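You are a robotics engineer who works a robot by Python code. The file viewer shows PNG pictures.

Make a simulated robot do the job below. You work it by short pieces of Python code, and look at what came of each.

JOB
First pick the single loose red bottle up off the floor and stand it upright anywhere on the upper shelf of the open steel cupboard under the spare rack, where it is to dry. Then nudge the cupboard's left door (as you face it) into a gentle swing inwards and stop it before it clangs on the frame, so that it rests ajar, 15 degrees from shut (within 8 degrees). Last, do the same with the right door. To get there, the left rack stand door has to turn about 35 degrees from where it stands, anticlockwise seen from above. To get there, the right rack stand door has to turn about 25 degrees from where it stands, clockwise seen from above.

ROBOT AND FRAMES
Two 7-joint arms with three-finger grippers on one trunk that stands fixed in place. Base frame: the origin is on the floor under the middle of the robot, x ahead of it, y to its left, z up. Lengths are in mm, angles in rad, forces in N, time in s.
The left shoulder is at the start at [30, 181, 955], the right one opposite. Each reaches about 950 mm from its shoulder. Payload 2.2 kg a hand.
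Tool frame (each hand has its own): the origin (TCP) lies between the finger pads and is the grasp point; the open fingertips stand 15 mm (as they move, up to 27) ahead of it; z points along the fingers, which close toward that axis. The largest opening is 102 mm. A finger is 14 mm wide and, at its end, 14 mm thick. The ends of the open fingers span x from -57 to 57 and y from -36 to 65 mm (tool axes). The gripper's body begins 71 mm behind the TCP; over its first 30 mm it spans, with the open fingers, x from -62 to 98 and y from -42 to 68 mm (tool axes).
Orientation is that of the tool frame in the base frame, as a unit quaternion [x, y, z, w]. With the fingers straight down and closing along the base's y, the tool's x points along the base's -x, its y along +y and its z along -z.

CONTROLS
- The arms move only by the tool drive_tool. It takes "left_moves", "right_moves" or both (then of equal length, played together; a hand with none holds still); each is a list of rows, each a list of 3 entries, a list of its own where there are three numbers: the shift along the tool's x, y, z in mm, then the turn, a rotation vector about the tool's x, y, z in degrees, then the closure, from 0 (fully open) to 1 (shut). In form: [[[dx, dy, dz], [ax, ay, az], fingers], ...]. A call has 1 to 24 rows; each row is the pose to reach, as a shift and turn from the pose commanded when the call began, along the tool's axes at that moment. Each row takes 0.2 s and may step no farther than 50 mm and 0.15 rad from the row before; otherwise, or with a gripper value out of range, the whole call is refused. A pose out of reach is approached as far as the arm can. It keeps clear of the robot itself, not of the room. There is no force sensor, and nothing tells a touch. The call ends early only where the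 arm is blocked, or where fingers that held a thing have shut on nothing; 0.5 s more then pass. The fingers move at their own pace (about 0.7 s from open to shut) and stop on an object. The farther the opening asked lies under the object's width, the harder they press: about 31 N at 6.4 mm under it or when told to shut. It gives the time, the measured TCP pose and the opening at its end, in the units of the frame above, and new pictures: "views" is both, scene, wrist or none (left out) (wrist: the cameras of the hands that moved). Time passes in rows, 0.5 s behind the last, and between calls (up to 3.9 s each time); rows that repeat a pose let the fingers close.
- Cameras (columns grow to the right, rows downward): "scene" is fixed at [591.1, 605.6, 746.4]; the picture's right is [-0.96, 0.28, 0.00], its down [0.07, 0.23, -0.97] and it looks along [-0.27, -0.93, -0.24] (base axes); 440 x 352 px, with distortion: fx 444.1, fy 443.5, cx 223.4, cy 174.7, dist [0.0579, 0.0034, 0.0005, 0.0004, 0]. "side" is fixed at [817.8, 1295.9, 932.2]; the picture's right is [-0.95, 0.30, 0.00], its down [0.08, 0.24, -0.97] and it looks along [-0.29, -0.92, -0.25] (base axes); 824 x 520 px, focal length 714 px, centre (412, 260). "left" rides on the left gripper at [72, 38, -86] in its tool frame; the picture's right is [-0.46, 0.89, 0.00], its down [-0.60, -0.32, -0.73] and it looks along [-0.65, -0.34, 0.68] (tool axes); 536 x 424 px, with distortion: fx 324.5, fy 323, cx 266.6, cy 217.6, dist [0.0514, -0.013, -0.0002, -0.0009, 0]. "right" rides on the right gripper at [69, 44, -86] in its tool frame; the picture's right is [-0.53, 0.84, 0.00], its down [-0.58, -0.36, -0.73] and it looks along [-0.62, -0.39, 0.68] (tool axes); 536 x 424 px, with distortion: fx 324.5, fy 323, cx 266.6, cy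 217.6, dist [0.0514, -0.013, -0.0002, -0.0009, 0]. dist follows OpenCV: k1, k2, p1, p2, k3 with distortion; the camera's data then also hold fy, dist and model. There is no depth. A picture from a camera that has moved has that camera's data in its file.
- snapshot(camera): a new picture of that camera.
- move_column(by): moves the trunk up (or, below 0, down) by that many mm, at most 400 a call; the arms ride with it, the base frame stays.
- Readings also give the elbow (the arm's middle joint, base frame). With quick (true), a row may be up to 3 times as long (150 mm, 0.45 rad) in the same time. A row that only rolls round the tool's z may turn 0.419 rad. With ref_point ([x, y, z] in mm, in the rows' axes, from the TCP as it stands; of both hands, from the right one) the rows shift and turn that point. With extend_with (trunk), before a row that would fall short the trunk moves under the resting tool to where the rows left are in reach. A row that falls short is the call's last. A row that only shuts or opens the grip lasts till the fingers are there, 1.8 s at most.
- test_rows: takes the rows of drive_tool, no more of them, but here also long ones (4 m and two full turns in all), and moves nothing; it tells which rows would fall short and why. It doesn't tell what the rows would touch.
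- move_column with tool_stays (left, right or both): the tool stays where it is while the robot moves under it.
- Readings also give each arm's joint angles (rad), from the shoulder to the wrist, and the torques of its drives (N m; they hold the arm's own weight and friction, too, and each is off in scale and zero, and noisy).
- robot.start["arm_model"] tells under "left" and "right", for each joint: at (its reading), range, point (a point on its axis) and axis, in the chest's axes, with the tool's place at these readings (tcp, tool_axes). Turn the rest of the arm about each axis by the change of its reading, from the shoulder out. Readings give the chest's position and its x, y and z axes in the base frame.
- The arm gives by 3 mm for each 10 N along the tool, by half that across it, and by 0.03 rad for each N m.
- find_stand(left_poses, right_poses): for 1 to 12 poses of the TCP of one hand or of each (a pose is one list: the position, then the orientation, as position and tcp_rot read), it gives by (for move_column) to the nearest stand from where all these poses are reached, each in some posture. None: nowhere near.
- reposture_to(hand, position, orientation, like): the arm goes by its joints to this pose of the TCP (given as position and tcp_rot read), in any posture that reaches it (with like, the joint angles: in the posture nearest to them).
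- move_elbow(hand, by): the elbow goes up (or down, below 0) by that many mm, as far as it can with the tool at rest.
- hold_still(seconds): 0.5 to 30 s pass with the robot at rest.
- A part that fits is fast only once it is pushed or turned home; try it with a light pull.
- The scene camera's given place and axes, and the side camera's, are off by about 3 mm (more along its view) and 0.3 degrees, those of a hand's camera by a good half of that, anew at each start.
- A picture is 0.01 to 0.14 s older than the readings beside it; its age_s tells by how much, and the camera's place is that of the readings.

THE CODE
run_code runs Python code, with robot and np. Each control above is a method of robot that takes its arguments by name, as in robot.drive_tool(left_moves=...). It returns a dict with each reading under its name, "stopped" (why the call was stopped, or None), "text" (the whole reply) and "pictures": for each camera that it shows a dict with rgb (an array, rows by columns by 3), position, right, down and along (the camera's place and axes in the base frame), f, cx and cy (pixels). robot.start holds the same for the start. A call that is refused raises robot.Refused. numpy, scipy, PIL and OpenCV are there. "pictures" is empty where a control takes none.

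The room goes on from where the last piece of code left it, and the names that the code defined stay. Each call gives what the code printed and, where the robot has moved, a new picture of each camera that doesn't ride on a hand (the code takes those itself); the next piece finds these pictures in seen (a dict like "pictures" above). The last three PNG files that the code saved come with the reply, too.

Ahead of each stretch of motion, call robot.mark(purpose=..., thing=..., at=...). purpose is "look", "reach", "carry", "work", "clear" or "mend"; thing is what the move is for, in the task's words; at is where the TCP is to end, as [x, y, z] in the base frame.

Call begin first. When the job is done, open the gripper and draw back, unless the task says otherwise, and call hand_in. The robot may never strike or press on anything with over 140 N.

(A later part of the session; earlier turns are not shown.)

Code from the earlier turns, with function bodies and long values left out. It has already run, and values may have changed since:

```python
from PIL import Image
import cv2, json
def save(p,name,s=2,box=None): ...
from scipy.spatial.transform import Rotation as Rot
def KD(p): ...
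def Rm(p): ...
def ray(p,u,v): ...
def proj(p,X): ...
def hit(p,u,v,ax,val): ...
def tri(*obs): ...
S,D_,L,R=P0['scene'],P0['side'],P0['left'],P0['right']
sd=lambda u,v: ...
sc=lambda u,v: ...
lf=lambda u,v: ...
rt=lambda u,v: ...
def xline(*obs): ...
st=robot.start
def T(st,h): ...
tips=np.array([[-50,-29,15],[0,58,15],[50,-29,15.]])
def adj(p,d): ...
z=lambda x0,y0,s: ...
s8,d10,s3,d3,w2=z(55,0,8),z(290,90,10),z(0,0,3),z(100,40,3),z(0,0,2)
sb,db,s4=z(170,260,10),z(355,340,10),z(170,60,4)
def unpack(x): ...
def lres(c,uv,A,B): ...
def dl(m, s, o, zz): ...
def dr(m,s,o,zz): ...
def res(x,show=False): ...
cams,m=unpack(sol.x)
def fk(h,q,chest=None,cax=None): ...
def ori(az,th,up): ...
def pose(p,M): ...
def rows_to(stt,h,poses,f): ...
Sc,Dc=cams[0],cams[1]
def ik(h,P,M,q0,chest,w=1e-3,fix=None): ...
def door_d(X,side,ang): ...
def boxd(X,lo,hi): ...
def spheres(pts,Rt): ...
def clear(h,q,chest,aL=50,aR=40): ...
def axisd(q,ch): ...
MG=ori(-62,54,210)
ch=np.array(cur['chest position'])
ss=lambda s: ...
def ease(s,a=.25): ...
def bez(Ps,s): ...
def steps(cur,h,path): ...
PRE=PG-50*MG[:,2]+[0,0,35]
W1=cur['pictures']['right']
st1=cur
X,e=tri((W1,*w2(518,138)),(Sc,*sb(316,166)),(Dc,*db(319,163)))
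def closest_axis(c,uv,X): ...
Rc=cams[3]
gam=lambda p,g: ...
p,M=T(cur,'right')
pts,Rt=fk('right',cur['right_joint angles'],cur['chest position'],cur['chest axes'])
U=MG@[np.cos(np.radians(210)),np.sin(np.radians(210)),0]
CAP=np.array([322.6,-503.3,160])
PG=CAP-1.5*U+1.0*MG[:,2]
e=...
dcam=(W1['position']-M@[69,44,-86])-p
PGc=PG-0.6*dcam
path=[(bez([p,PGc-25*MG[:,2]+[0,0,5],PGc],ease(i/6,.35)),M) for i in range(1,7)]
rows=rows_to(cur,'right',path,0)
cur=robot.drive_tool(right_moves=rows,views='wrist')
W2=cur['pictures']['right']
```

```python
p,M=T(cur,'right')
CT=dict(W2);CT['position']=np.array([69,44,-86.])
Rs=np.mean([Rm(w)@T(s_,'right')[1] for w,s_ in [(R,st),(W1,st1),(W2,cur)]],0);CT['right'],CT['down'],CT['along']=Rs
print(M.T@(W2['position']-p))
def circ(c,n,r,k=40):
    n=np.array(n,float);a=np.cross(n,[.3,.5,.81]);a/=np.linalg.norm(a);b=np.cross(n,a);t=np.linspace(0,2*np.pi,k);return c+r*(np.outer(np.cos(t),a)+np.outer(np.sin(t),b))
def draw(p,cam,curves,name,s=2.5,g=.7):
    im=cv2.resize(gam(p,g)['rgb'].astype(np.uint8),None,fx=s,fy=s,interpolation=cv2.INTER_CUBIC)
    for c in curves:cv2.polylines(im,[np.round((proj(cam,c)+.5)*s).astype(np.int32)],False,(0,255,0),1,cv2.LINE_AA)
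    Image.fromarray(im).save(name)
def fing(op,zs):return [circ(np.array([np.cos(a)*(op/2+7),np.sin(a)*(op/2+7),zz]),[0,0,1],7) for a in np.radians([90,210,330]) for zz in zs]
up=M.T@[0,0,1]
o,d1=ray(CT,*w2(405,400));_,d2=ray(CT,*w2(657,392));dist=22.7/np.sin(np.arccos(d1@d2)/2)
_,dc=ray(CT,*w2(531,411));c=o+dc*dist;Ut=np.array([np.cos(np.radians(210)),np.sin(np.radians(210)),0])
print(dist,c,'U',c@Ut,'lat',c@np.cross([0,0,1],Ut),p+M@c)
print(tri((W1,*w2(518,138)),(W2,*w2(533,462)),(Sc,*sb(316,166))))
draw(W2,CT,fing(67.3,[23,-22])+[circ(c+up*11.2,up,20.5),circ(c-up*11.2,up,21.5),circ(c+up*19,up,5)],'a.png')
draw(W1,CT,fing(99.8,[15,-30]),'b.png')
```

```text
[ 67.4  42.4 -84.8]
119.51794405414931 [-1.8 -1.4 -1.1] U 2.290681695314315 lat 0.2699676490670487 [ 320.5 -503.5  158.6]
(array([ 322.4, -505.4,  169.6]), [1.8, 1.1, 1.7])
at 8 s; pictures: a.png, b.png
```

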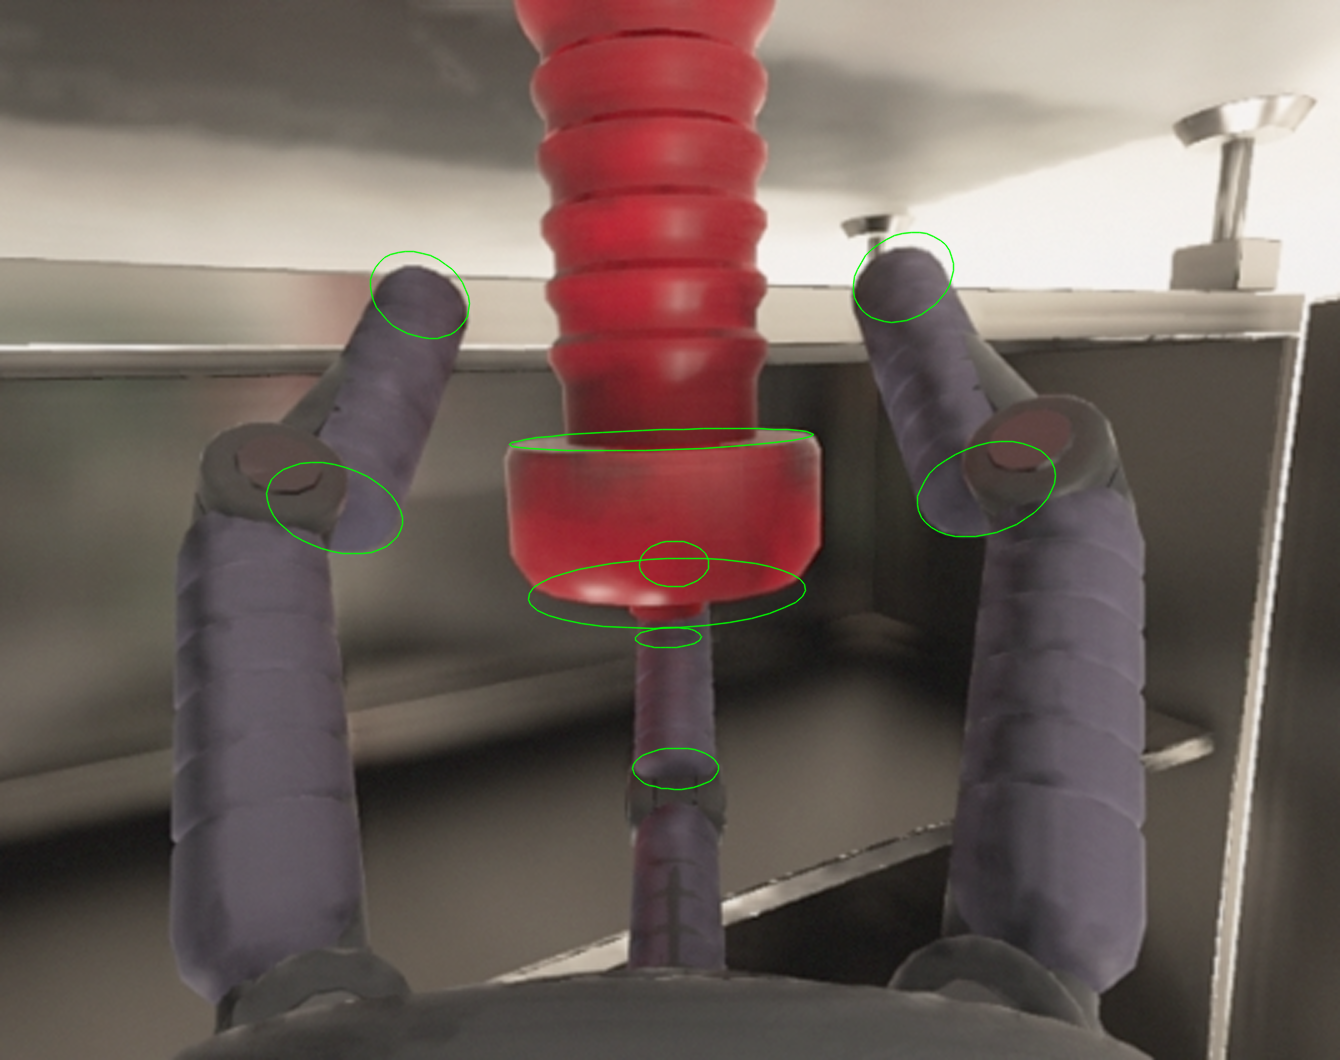

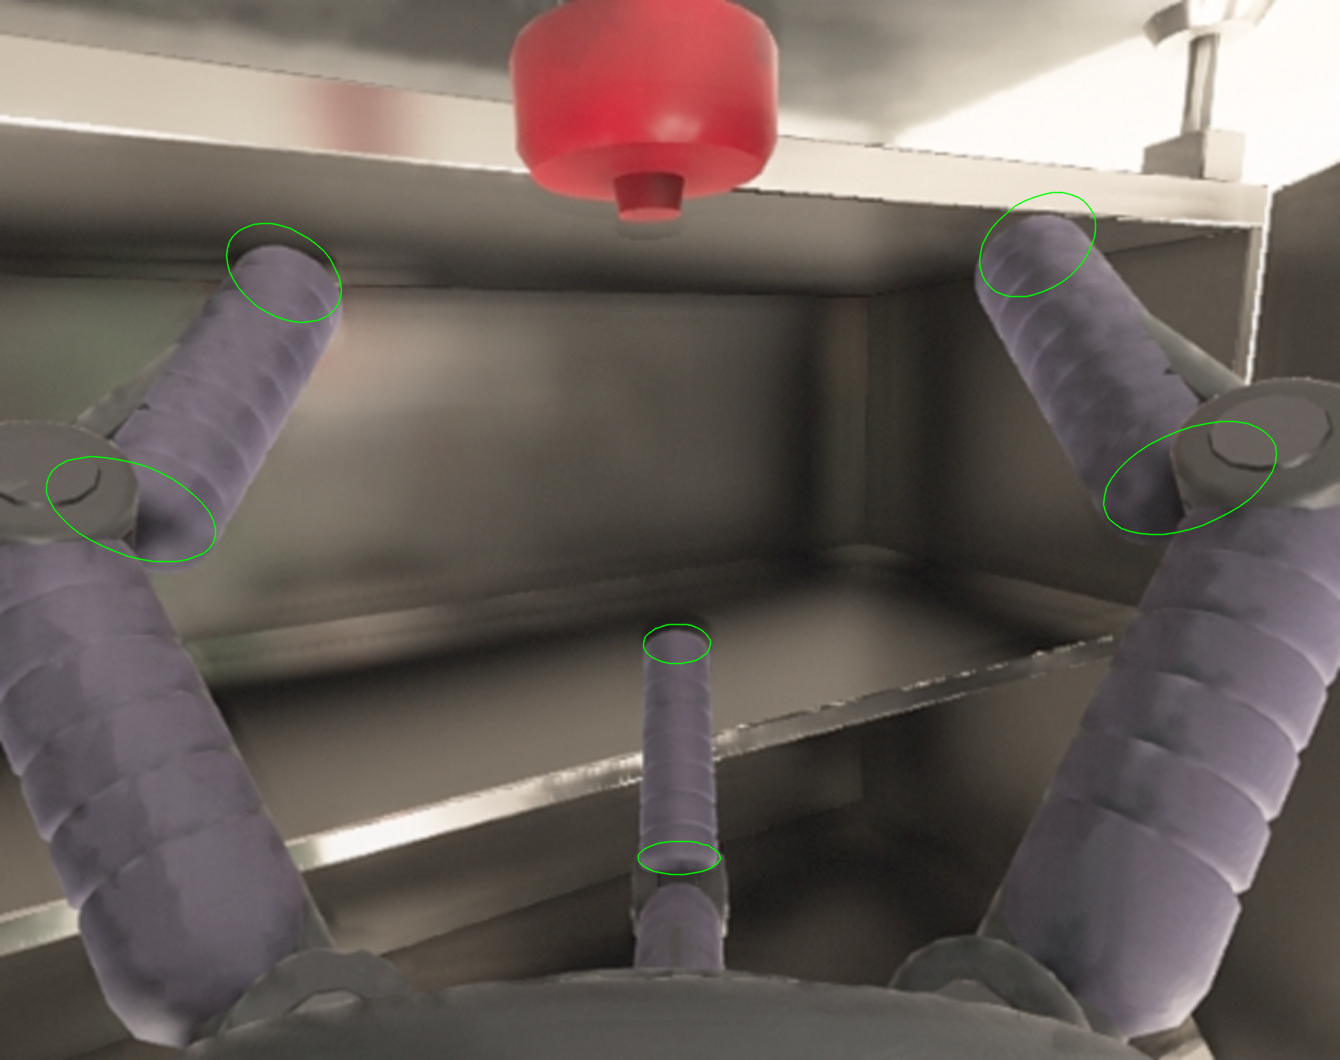

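```python
st2=cur
cur=robot.drive_tool(right_moves=[[[0,0,0],[0,0,0],1.0]],views='wrist');print(cur['text'])
W3=cur['pictures']['right'];st3=cur;save(W3,'a.png',2)
save(robot.snapshot(camera='scene')['pictures']['scene'],'b.png',8,(170,240,280,345))
```

```text
time_s: 9.4
left_position: [545.0, -18.7, 723.2]
left_tcp_rot: [0.001, 1.0, 0.001, -0.001]
left_opening: 100.0
left_joint angles: [-0.374, 0.717, 0.288, 1.447, -0.433, 0.869, 0.682]
left_joint torques: [-7.41, -32.35, -17.98, -3.42, -0.12, 0.06, -0.06]
left_elbow: [310.0, 149.5, 1150.9]
right_position: [322.2, -504.6, 158.3]
right_tcp_rot: [0.247, 0.853, -0.331, 0.319]
right_opening: 46.0
right_joint angles: [1.058, 1.861, 0.435, 0.597, 0.113, -1.026, -0.717]
right_joint torques: [-2.74, -15.79, -2.32, -2.04, 0.37, 0.26, 0.08]
right_elbow: [172.3, -350.0, 633.2]
right joints allow a turn about the tool's z of: [3.665, -2.269]
trunk travel left (down, up): [0.0, 540.0]
chest position: [3.6, -1.1, 914.7]
chest axes: [[1.0, 0.0, -0.0025], [0.0, 1.0, 0.001], [0.0025, -0.001, 1.0]]
at 9 s; pictures: scene, side, a.png, b.png
```

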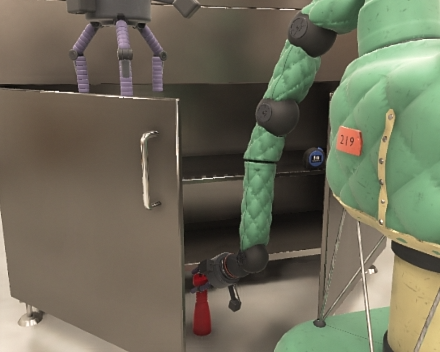

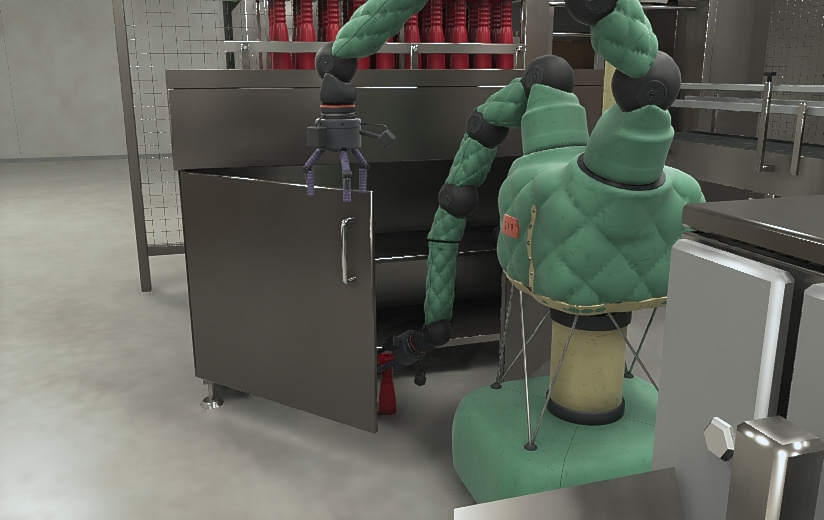

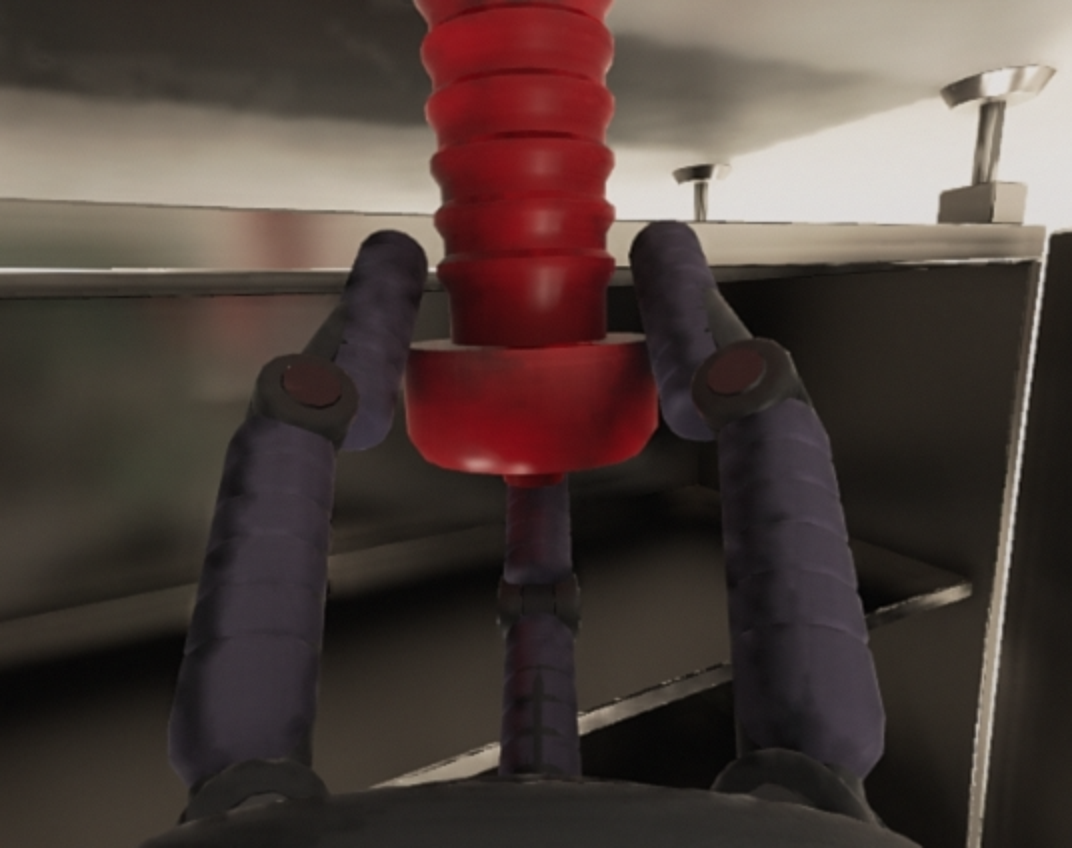

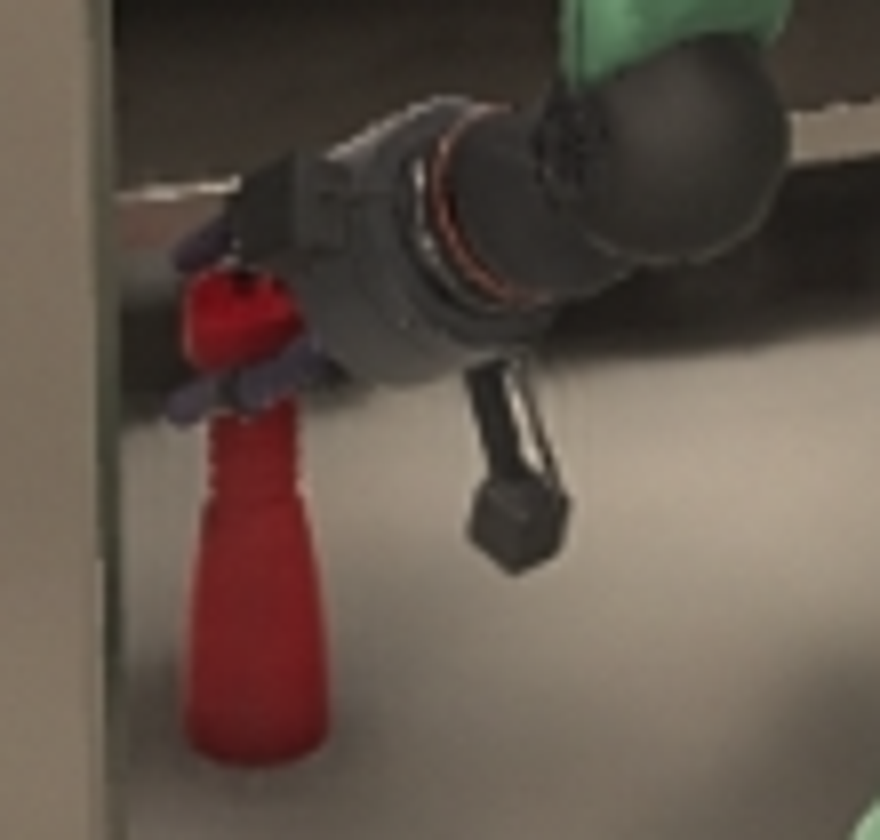

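```python
def dpt(side,ang,s,o,zz):
    mm=dict(m,aL=ang,aR=ang);return (dl if side=='L' else dr)(mm,s,o,zz)
ch0=np.array(cur['chest position'])
for rise in [0,100,200,300,400]:
    c=ch0+[0,0,rise];print('rise',rise);q=np.array(cur['right_joint angles'])
    for n,P,M_ in [('lift',[310,-530,520],ori(-75,54,210)),('front',[290,-620,570],ori(-90,54,210)),('place',[280,-745,556],ori(-90,54,210)),
                   ('L0',dpt('L',50,520,-6,670),ori(-90,0,210)),('L1',dpt('L',15,520,-6,670),ori(-90,0,210)),('R0',dpt('R',40,470,-6,670),ori(-90,0,210)),('R1',dpt('R',15,470,-6,670),ori(-90,0,210))]:
        qq=q.copy();qq[4]=0
        if n[0]=='L':qq=np.array([.8,.5,.6,1.5,0,.5,0])
        if n[0]=='R':qq=np.array([0,.2,.6,2.,0,-.3,-.5])
        q,e=ik('right',np.array(P),M_,qq,c,fix=.65);print('  ',n,np.round(q,2).tolist(),round(e,1),clear('right',q,c))
```

```text
rise 0
   lift [0.82, 0.66, 0.65, 1.84, 0.53, -1.29, -0.61] 0.0 [171.5 143.9 148.9 248.1]
   front [0.88, 0.49, 0.65, 1.73, 0.77, -1.08, -0.73] 0.0 [204.8 191.2  82.9 223.5]
   place [1.05, 0.55, 0.65, 1.39, 0.7, -0.83, -0.89] 0.0 [292.1 191.2  18.7 137.6]
   L0 [0.2, 0.29, 0.65, 1.53, -0.56, 0.69, 1.29] 0.0 [ 27.  191.1 283.  511.8]
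   L1 [0.85, 0.08, 0.65, 1.55, -0.39, 0.63, 0.48] 0.0 [218.5 191.2  69.4 347.9]
   R0 [1.91, -0.39, 0.65, 2.44, -2.34, -0.16, 1.5] 0.2 [397.3  26.9 238.4 441.7]
   R1 [1.49, -0.17, 0.65, 1.89, -0.06, 0.42, -0.39] 0.0 [397.3 120.8  56.5 342.8]
rise 100
   lift [0.89, 0.95, 0.65, 1.57, 0.46, -1.31, -0.6] 0.0 [171.5 143.9 145.3 248.1]
   front [0.93, 0.77, 0.65, 1.5, 0.69, -1.12, -0.67] 0.0 [204.8 209.8  82.9 223.5]
   place [1.08, 0.83, 0.65, 1.15, 0.64, -0.86, -0.83] 0.0 [292.1 283.2  18.7 137.6]
   L0 [0.27, 0.51, 0.65, 1.47, -0.71, 0.53, 1.4] 0.0 [ 27.  285.1 274.9 511.8]
   L1 [0.9, 0.31, 0.65, 1.49, -0.5, 0.46, 0.57] 0.0 [218.5 284.4  69.4 347.9]
   R0 [1.86, 0.1, 0.65, 2.35, -0.33, -0.3, -0.48] 0.0 [444.2  27.  156.3 441.7]
   R1 [1.5, 0.12, 0.65, 1.83, -0.12, 0.19, -0.34] 0.0 [430.4 120.8  56.5 342.8]
rise 200
   lift [0.94, 1.23, 0.65, 1.22, 0.41, -1.25, -0.63] 0.0 [171.5 143.9 164.1 248.1]
   front [0.97, 1.06, 0.65, 1.2, 0.65, -1.1, -0.67] 0.0 [204.8 209.8  82.9 223.5]
   place [1.11, 1.13, 0.65, 0.8, 0.63, -0.81, -0.86] 0.0 [292.1 280.   18.7 137.6]
   L0 [0.34, 0.75, 0.65, 1.33, -0.88, 0.43, 1.52] 0.0 [ 27.  373.4 270.7 511.8]
   L1 [0.94, 0.56, 0.65, 1.35, -0.63, 0.35, 0.67] 0.0 [218.5 284.4  69.4 347.9]
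   R0 [1.82, 0.49, 0.65, 2.15, -0.18, -0.49, -0.6] 0.0 [444.2  27.   93.  441.7]
   R1 [1.51, 0.42, 0.65, 1.68, -0.47, 0.05, 0.01] 0.1 [430.5 120.9  56.4 342.8]
rise 300
   lift [0.99, 1.55, 0.65, 0.74, 0.39, -1.1, -0.7] 0.0 [171.5 142.7 183.6 248.1]
   front [1.01, 1.38, 0.65, 0.76, 0.65, -1.0, -0.74] 0.0 [204.8 209.8  82.9 223.5]
   place [1.14, 1.62, 0.63, 0.05, 0.81, -0.59, -1.11] 2.5 [293.1 247.2  17.5 140.1]
   L0 [0.4, 1.02, 0.65, 1.1, 2.17, -0.39, -1.59] 0.1 [ 27.  373.4 274.6 511.8]
   L1 [0.98, 0.84, 0.65, 1.12, -0.69, 0.3, 0.71] 0.0 [218.5 284.4  69.4 347.9]
   R0 [1.79, 0.81, 0.65, 1.88, -0.15, -0.54, -0.61] 0.0 [444.2  27.   77.2 441.7]
   R1 [1.51, 0.71, 0.65, 1.46, 0.61, -0.03, -1.08] 0.2 [430.4 120.6  43.4 342.9]
rise 400
   lift [1.04, 2.03, 0.53, 0.05, 0.41, -0.74, -0.83] 18.0 [179.5 129.  176.2 259.3]
   front [1.06, 1.87, 0.57, 0.05, 0.75, -0.73, -0.96] 11.9 [212.4 197.2  79.5 233.4]
   place [1.19, 1.89, 0.37, 0.05, 0.69, -0.46, -1.03] 55.9 [312.5 249.4 -13.7 196. ]
   L0 [0.46, 1.32, 0.65, 0.74, 2.26, -0.41, -1.74] 0.1 [ 27.  373.4 293.6 511.8]
   L1 [1.01, 1.14, 0.65, 0.77, -0.59, 0.33, 0.57] 0.0 [218.5 284.4  69.4 347.9]
   R0 [1.77, 1.08, 0.65, 1.56, -0.14, -0.5, -0.59] 0.0 [444.2  27.   90.5 441.7]
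   R1 [1.52, 1.0, 0.65, 1.15, 0.92, -0.02, -1.39] 0.7 [430.3 120.3  47.8 343. ]
at 9 s; pictures: none, as the robot has not moved
```

```python
p,M=T(cur,'right');Rz=lambda d:Rot.from_euler('z',d,degrees=True).as_matrix()
FR=np.array([270,-635,569.])
N=18;path=[]
for i in range(1,N+1):
    s=ease(i/N,.3);path.append((bez([p,p+[0,-5,200],[280,-530,560],FR],s),Rz(-28*ss(s))@M))
rows=rows_to(cur,'right',path,1.0)
t=robot.test_rows(right_moves=rows_to(cur,'right',path+[(np.array([270,-745,556]),path[-1][1])],1.0))['text'];print(steps(cur,'right',path),t)
if t.startswith('every'):
    robot.mark(purpose='carry',thing='red bottle',at=[270,-745,555])
    cur=robot.drive_tool(right_moves=rows,views='wrist');print(cur['text'])
    W4=cur['pictures']['right'];st4=cur;save(gam(W4,.7),'a.png',2)
    S4=robot.snapshot(camera='scene')['pictures']['scene'];save(gam(S4,.7),'b.png',8,(160,60,290,200))
```

```text
[45.087, 0.058] every row is in reach
time_s: 13.8
left_position: [545.1, -18.8, 723.3]
left_tcp_rot: [0.001, 1.0, 0.001, -0.001]
left_opening: 100.0
left_joint angles: [-0.372, 0.716, 0.288, 1.449, -0.431, 0.869, 0.682]
left_joint torques: [-7.12, -31.95, -18.02, -3.13, -0.18, -0.09, -0.06]
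left_elbow: [308.2, 151.3, 1147.3]
right_position: [271.0, -636.4, 566.5]
right_tcp_rot: [0.445, 0.77, -0.399, 0.225]
right_opening: 45.6
right_joint angles: [0.932, 0.461, 0.679, 1.71, 0.719, -1.075, -0.726]
right_joint torques: [-3.98, -28.29, -11.08, -3.74, 0.16, -1.0, 0.11]
right_elbow: [192.2, -456.1, 1038.9]
right joints allow a turn about the tool's z of: [3.84, -2.269]
trunk travel left (down, up): [0.0, 540.0]
chest position: [2.0, -1.9, 913.9]
chest axes: [[1.0, 0.0, -0.0028], [0.0, 1.0, 0.0019], [0.0028, -0.0019, 1.0]]
at 14 s; pictures: scene, side, a.png, b.png
```

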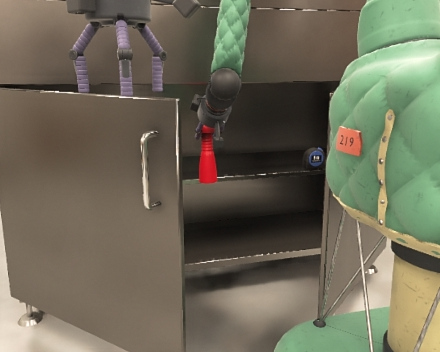

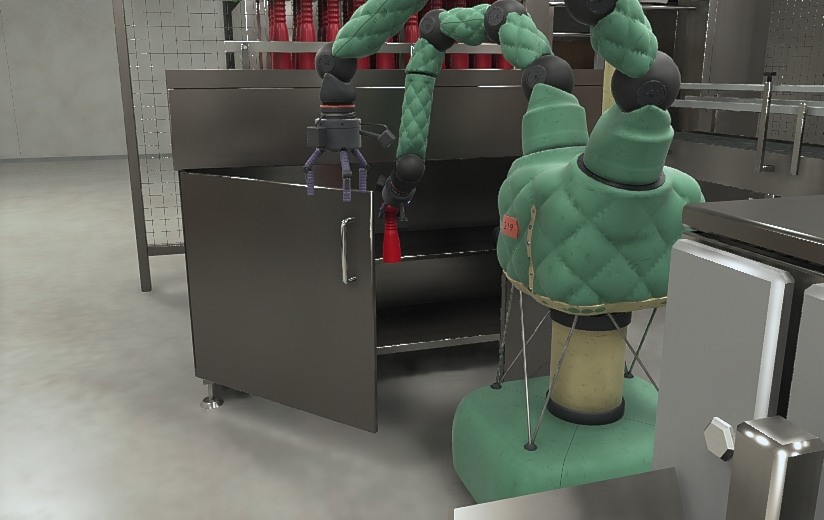

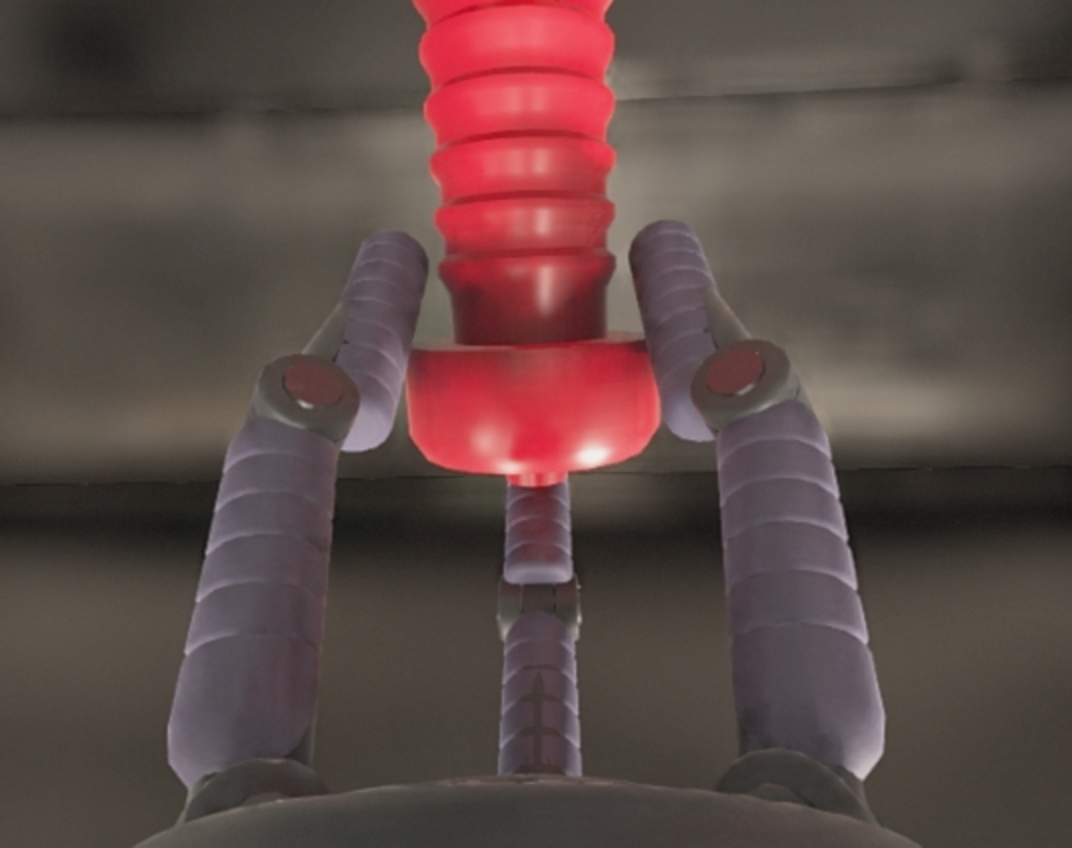

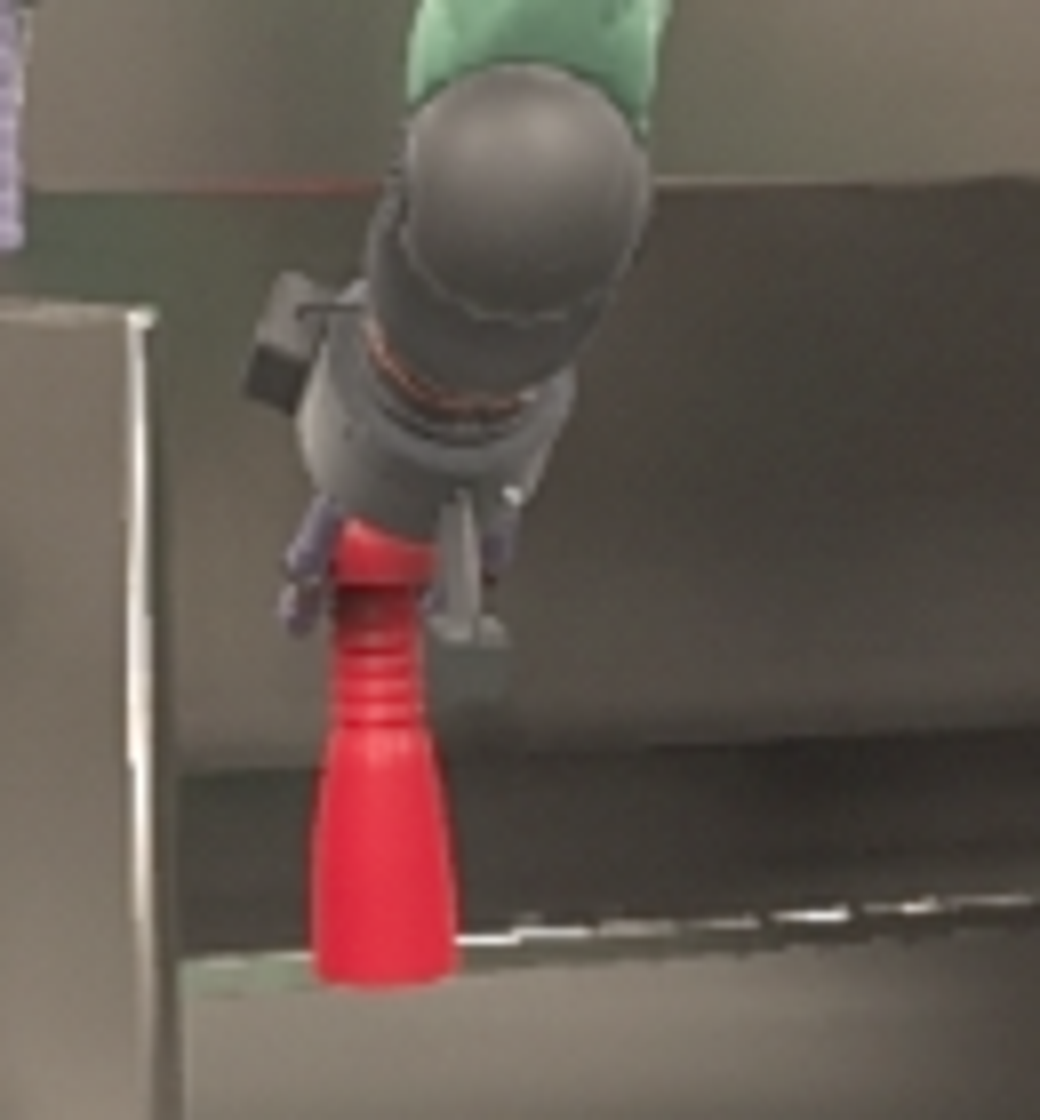

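```python
p,M=T(cur,'right');p3,M3=T(st3,'right')
bt=M3.T@(np.array([322.4,-504.5,0])-p3);base=p+M@bt;print('base pred',base,'up',np.round(M@M3.T@[0,0,1],3).tolist())
s8b=z(160,60,8)
print('base seen',hit(Sc,*s8b(387,972),1,base[1]),'front rim',hit(Sc,*s8b(385,990),1,base[1]+25),'cap bottom',hit(Sc,*s8b(381,585),1,p[1]+22))
print('shelf edge',hit(Sc,*s8b(480,938),1,-699.5),hit(Sc,*s8b(280,954),1,-699.5))
bk=xline((W4,*w2(200,115)),(W4,*w2(900,87)),(Sc,*s8b(250,772)),(Sc,*s8b(900,734)),(Rc,*w2(345,566)))[0];print('shelf back',bk)
print('back from W4',hit(W4,*w2(200,115),2,397),hit(W4,*w2(900,87),2,397))
print('back corner',tri((W1,*w2(694,237)),(W2,*w2(697,290))), hit(W1,*w2(694,237),0,818))
for yb in [-1080,-1110,-1140]:print(yb,hit(W4,*w2(100,484),1,yb),hit(W4,*w2(950,467),1,yb),hit(W1,*w2(690,638),1,yb))
print(fk('right',cur['right_joint angles'],cur['chest position'],cur['chest axes'])[0][-1],fk('right',st3['right_joint angles'],st3['chest position'],st3['chest axes'])[0][-1],W4['position']-M@[69,44,-86],W3['position']-M3@[69,44,-86])
```

```text
base pred [ 269.8 -635.7  408.2] up [0.009, -0.004, 1.0]
base seen [ 267.3 -635.7  405.7] front rim [ 274.6 -610.7  405.8] cap bottom [ 274.  -614.4  554.5]
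shelf edge [ 212.8 -699.5  399.2] [ 293.5 -699.5  398.6]
shelf back [-1035.2   403.5]
back from W4 [    0.5 -1075.7   397. ] [  537.7 -1065.6   397. ]
back corner (array([  819.2, -1045. ,   127.1]), [4.1, 4.1]) [  818.  -1037.2   127.5]
-1080 [ -130.6 -1080.    698.4] [  614.2 -1080.    695.9] [  855.4 -1080.    707.1]
-1110 [ -152.2 -1110.    706.3] [  632.4 -1110.    703.7] [  880.6 -1110.    727.9]
-1140 [ -173.9 -1140.    714.3] [  650.6 -1140.    711.5] [  905.7 -1140.    748.8]
[ 269.4 -635.8  568.9] [ 322.7 -504.6  160.9] [ 270.3 -637.3  566.5] [ 322.7 -506.4  159. ]
at 14 s; pictures: none, as the robot has not moved
```

```python
MP=Rot.from_rotvec([-.003,-.015,0]).as_matrix()@M
path=[]
for dy,dz in [(-5,2),(-18,5),(-38,6),(-60,6),(-81,4),(-97,2),(-106,-1),(-109,-4),(-109,-7),(-109,-9)]:
    path.append((p+[0,dy,dz],MP))
cur=robot.drive_tool(right_moves=rows_to(cur,'right',path,1.0),views='wrist');print(cur['text'])
W5=cur['pictures']['right'];st5=cur;save(gam(W5,.7),'a.png',2)
S5=robot.snapshot(camera='scene')['pictures']['scene'];save(gam(S5,.7),'b.png',8,(160,60,290,200))
```

```text
time_s: 16.0
left_position: [545.1, -18.7, 723.4]
left_tcp_rot: [0.001, 1.0, 0.001, -0.001]
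left_opening: 100.0
left_joint angles: [-0.372, 0.714, 0.288, 1.449, -0.431, 0.869, 0.681]
left_joint torques: [-6.89, -31.63, -18.23, -3.1, -0.18, 0.02, -0.07]
left_elbow: [308.7, 149.5, 1148.4]
right_position: [272.3, -746.2, 558.7]
right_tcp_rot: [0.448, 0.77, -0.392, 0.231]
right_opening: 45.6
right_joint angles: [1.063, 0.574, 0.55, 1.496, 0.66, -0.857, -0.834]
right_joint torques: [-3.24, -29.5, -12.4, -5.55, 0.06, -0.67, 0.14]
right_elbow: [168.4, -485.4, 1023.1]
right joints allow a turn about the tool's z of: [4.014, -2.094]
trunk travel left (down, up): [0.0, 540.0]
chest position: [1.9, -2.0, 913.9]
chest axes: [[1.0, 0.0, -0.0027], [0.0, 1.0, 0.002], [0.0027, -0.002, 1.0]]
at 16 s; pictures: scene, side, a.png, b.png
```

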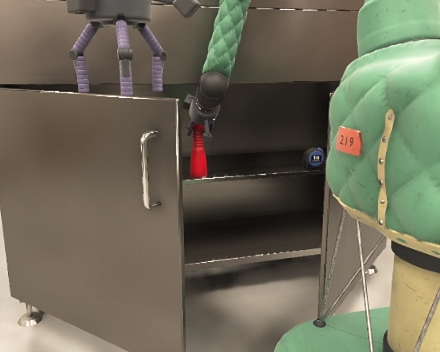

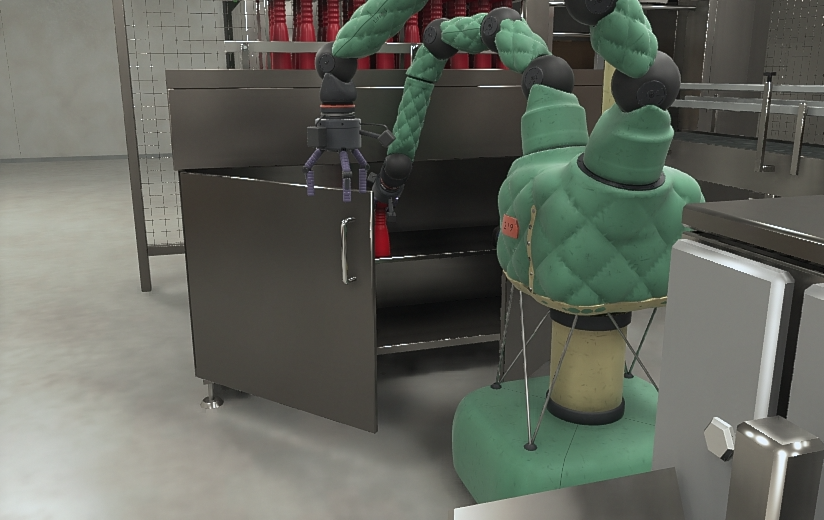

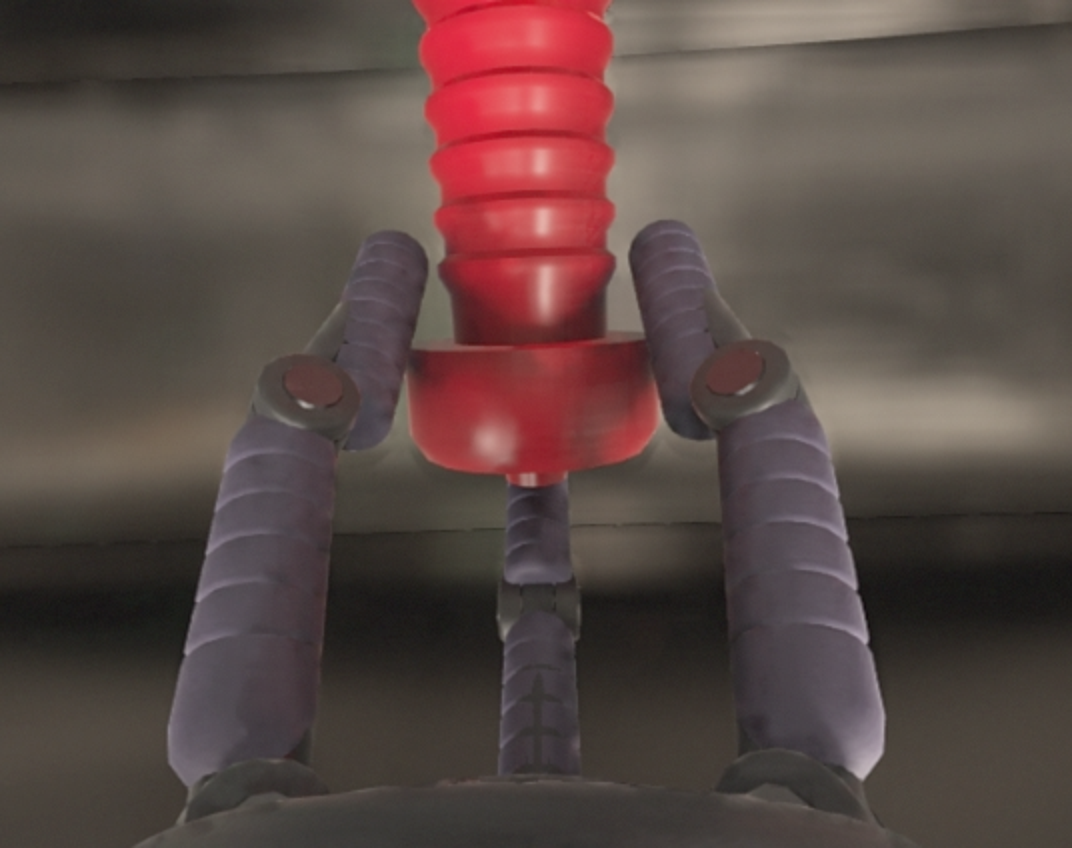

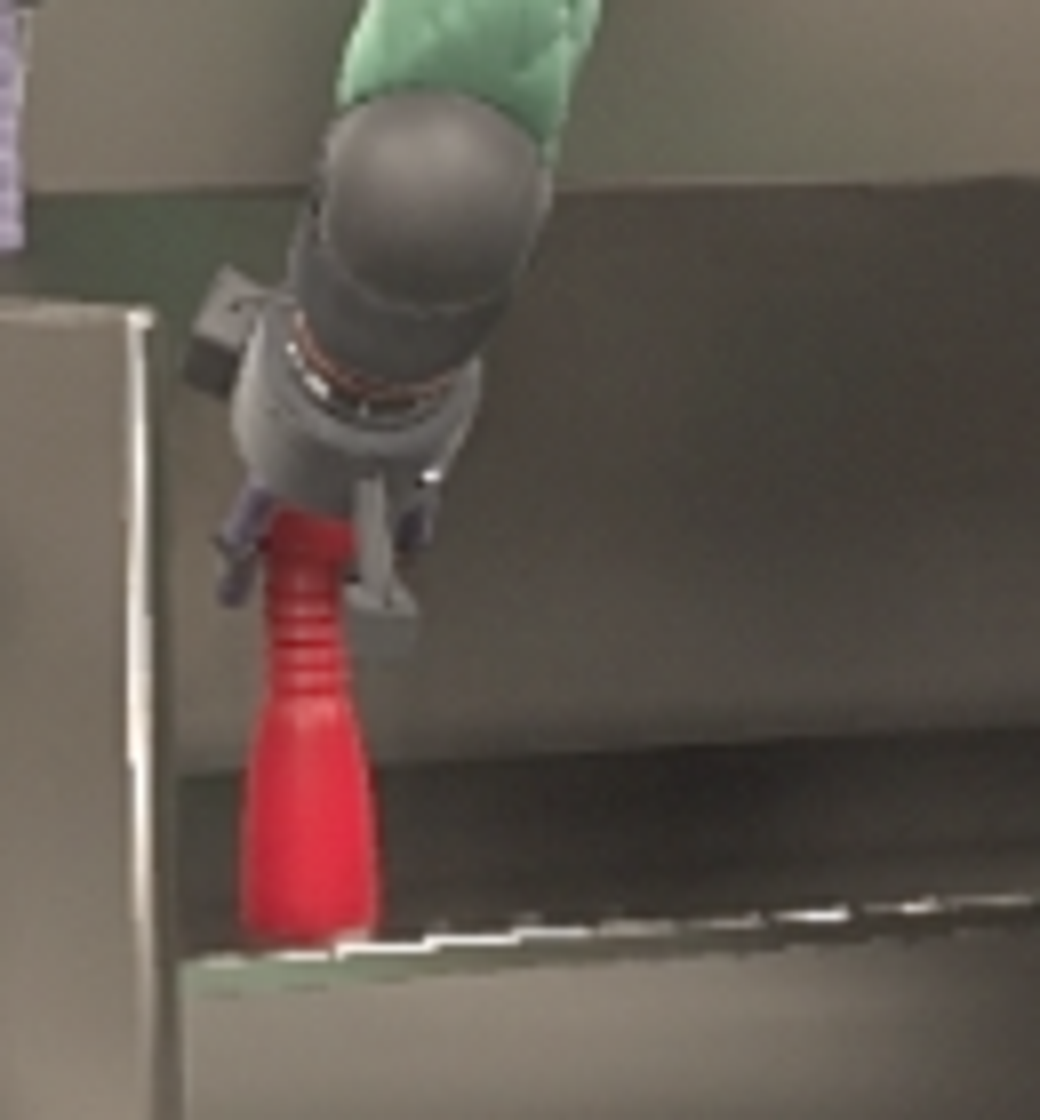

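```python
p,M=T(cur,'right')
seq=[(0,-1,.56),(0,-1,.45),(0,-1,.25),(0,-1,0),(0,0,0),(3,1,0),(14,3,0),(35,6,0),(62,9,0),(90,13,0),(110,17,0)]
rows=rows_to(cur,'right',[(p+[0,dy,dz],M) for dy,dz,_ in seq],0)
for r_,s_ in zip(rows,seq):r_[2]=s_[2]
robot.mark(purpose='clear',thing='red bottle',at=(p+[0,110,17]).round().tolist())
cur=robot.drive_tool(right_moves=rows,views='wrist');print(cur['text'])
W6=cur['pictures']['right'];st6=cur;save(gam(W6,.7),'a.png',2)
S6=robot.snapshot(camera='scene')['pictures']['scene'];save(gam(S6,.7),'b.png',8,(160,60,290,200))
```

```text
time_s: 19.5
left_position: [545.1, -19.0, 723.2]
left_tcp_rot: [0.001, 1.0, 0.001, -0.001]
left_opening: 100.0
left_joint angles: [-0.374, 0.716, 0.288, 1.449, -0.431, 0.871, 0.682]
left_joint torques: [-6.88, -32.6, -18.16, -3.24, -0.12, -0.05, -0.11]
left_elbow: [307.7, 148.9, 1147.9]
right_position: [271.0, -636.9, 573.2]
right_tcp_rot: [0.448, 0.768, -0.394, 0.232]
right_opening: 99.3
right_joint angles: [0.932, 0.433, 0.689, 1.723, 0.709, -1.068, -0.709]
right_joint torques: [-3.32, -26.63, -11.82, -4.08, 0.2, -0.84, 0.05]
right_elbow: [188.5, -453.2, 1047.0]
right joints allow a turn about the tool's z of: [3.84, -2.269]
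trunk travel left (down, up): [0.0, 540.0]
chest position: [2.0, -1.9, 913.9]
chest axes: [[1.0, -0.0001, -0.0028], [0.0001, 1.0, 0.0019], [0.0028, -0.0019, 1.0]]
at 19 s; pictures: scene, side, a.png, b.png
```

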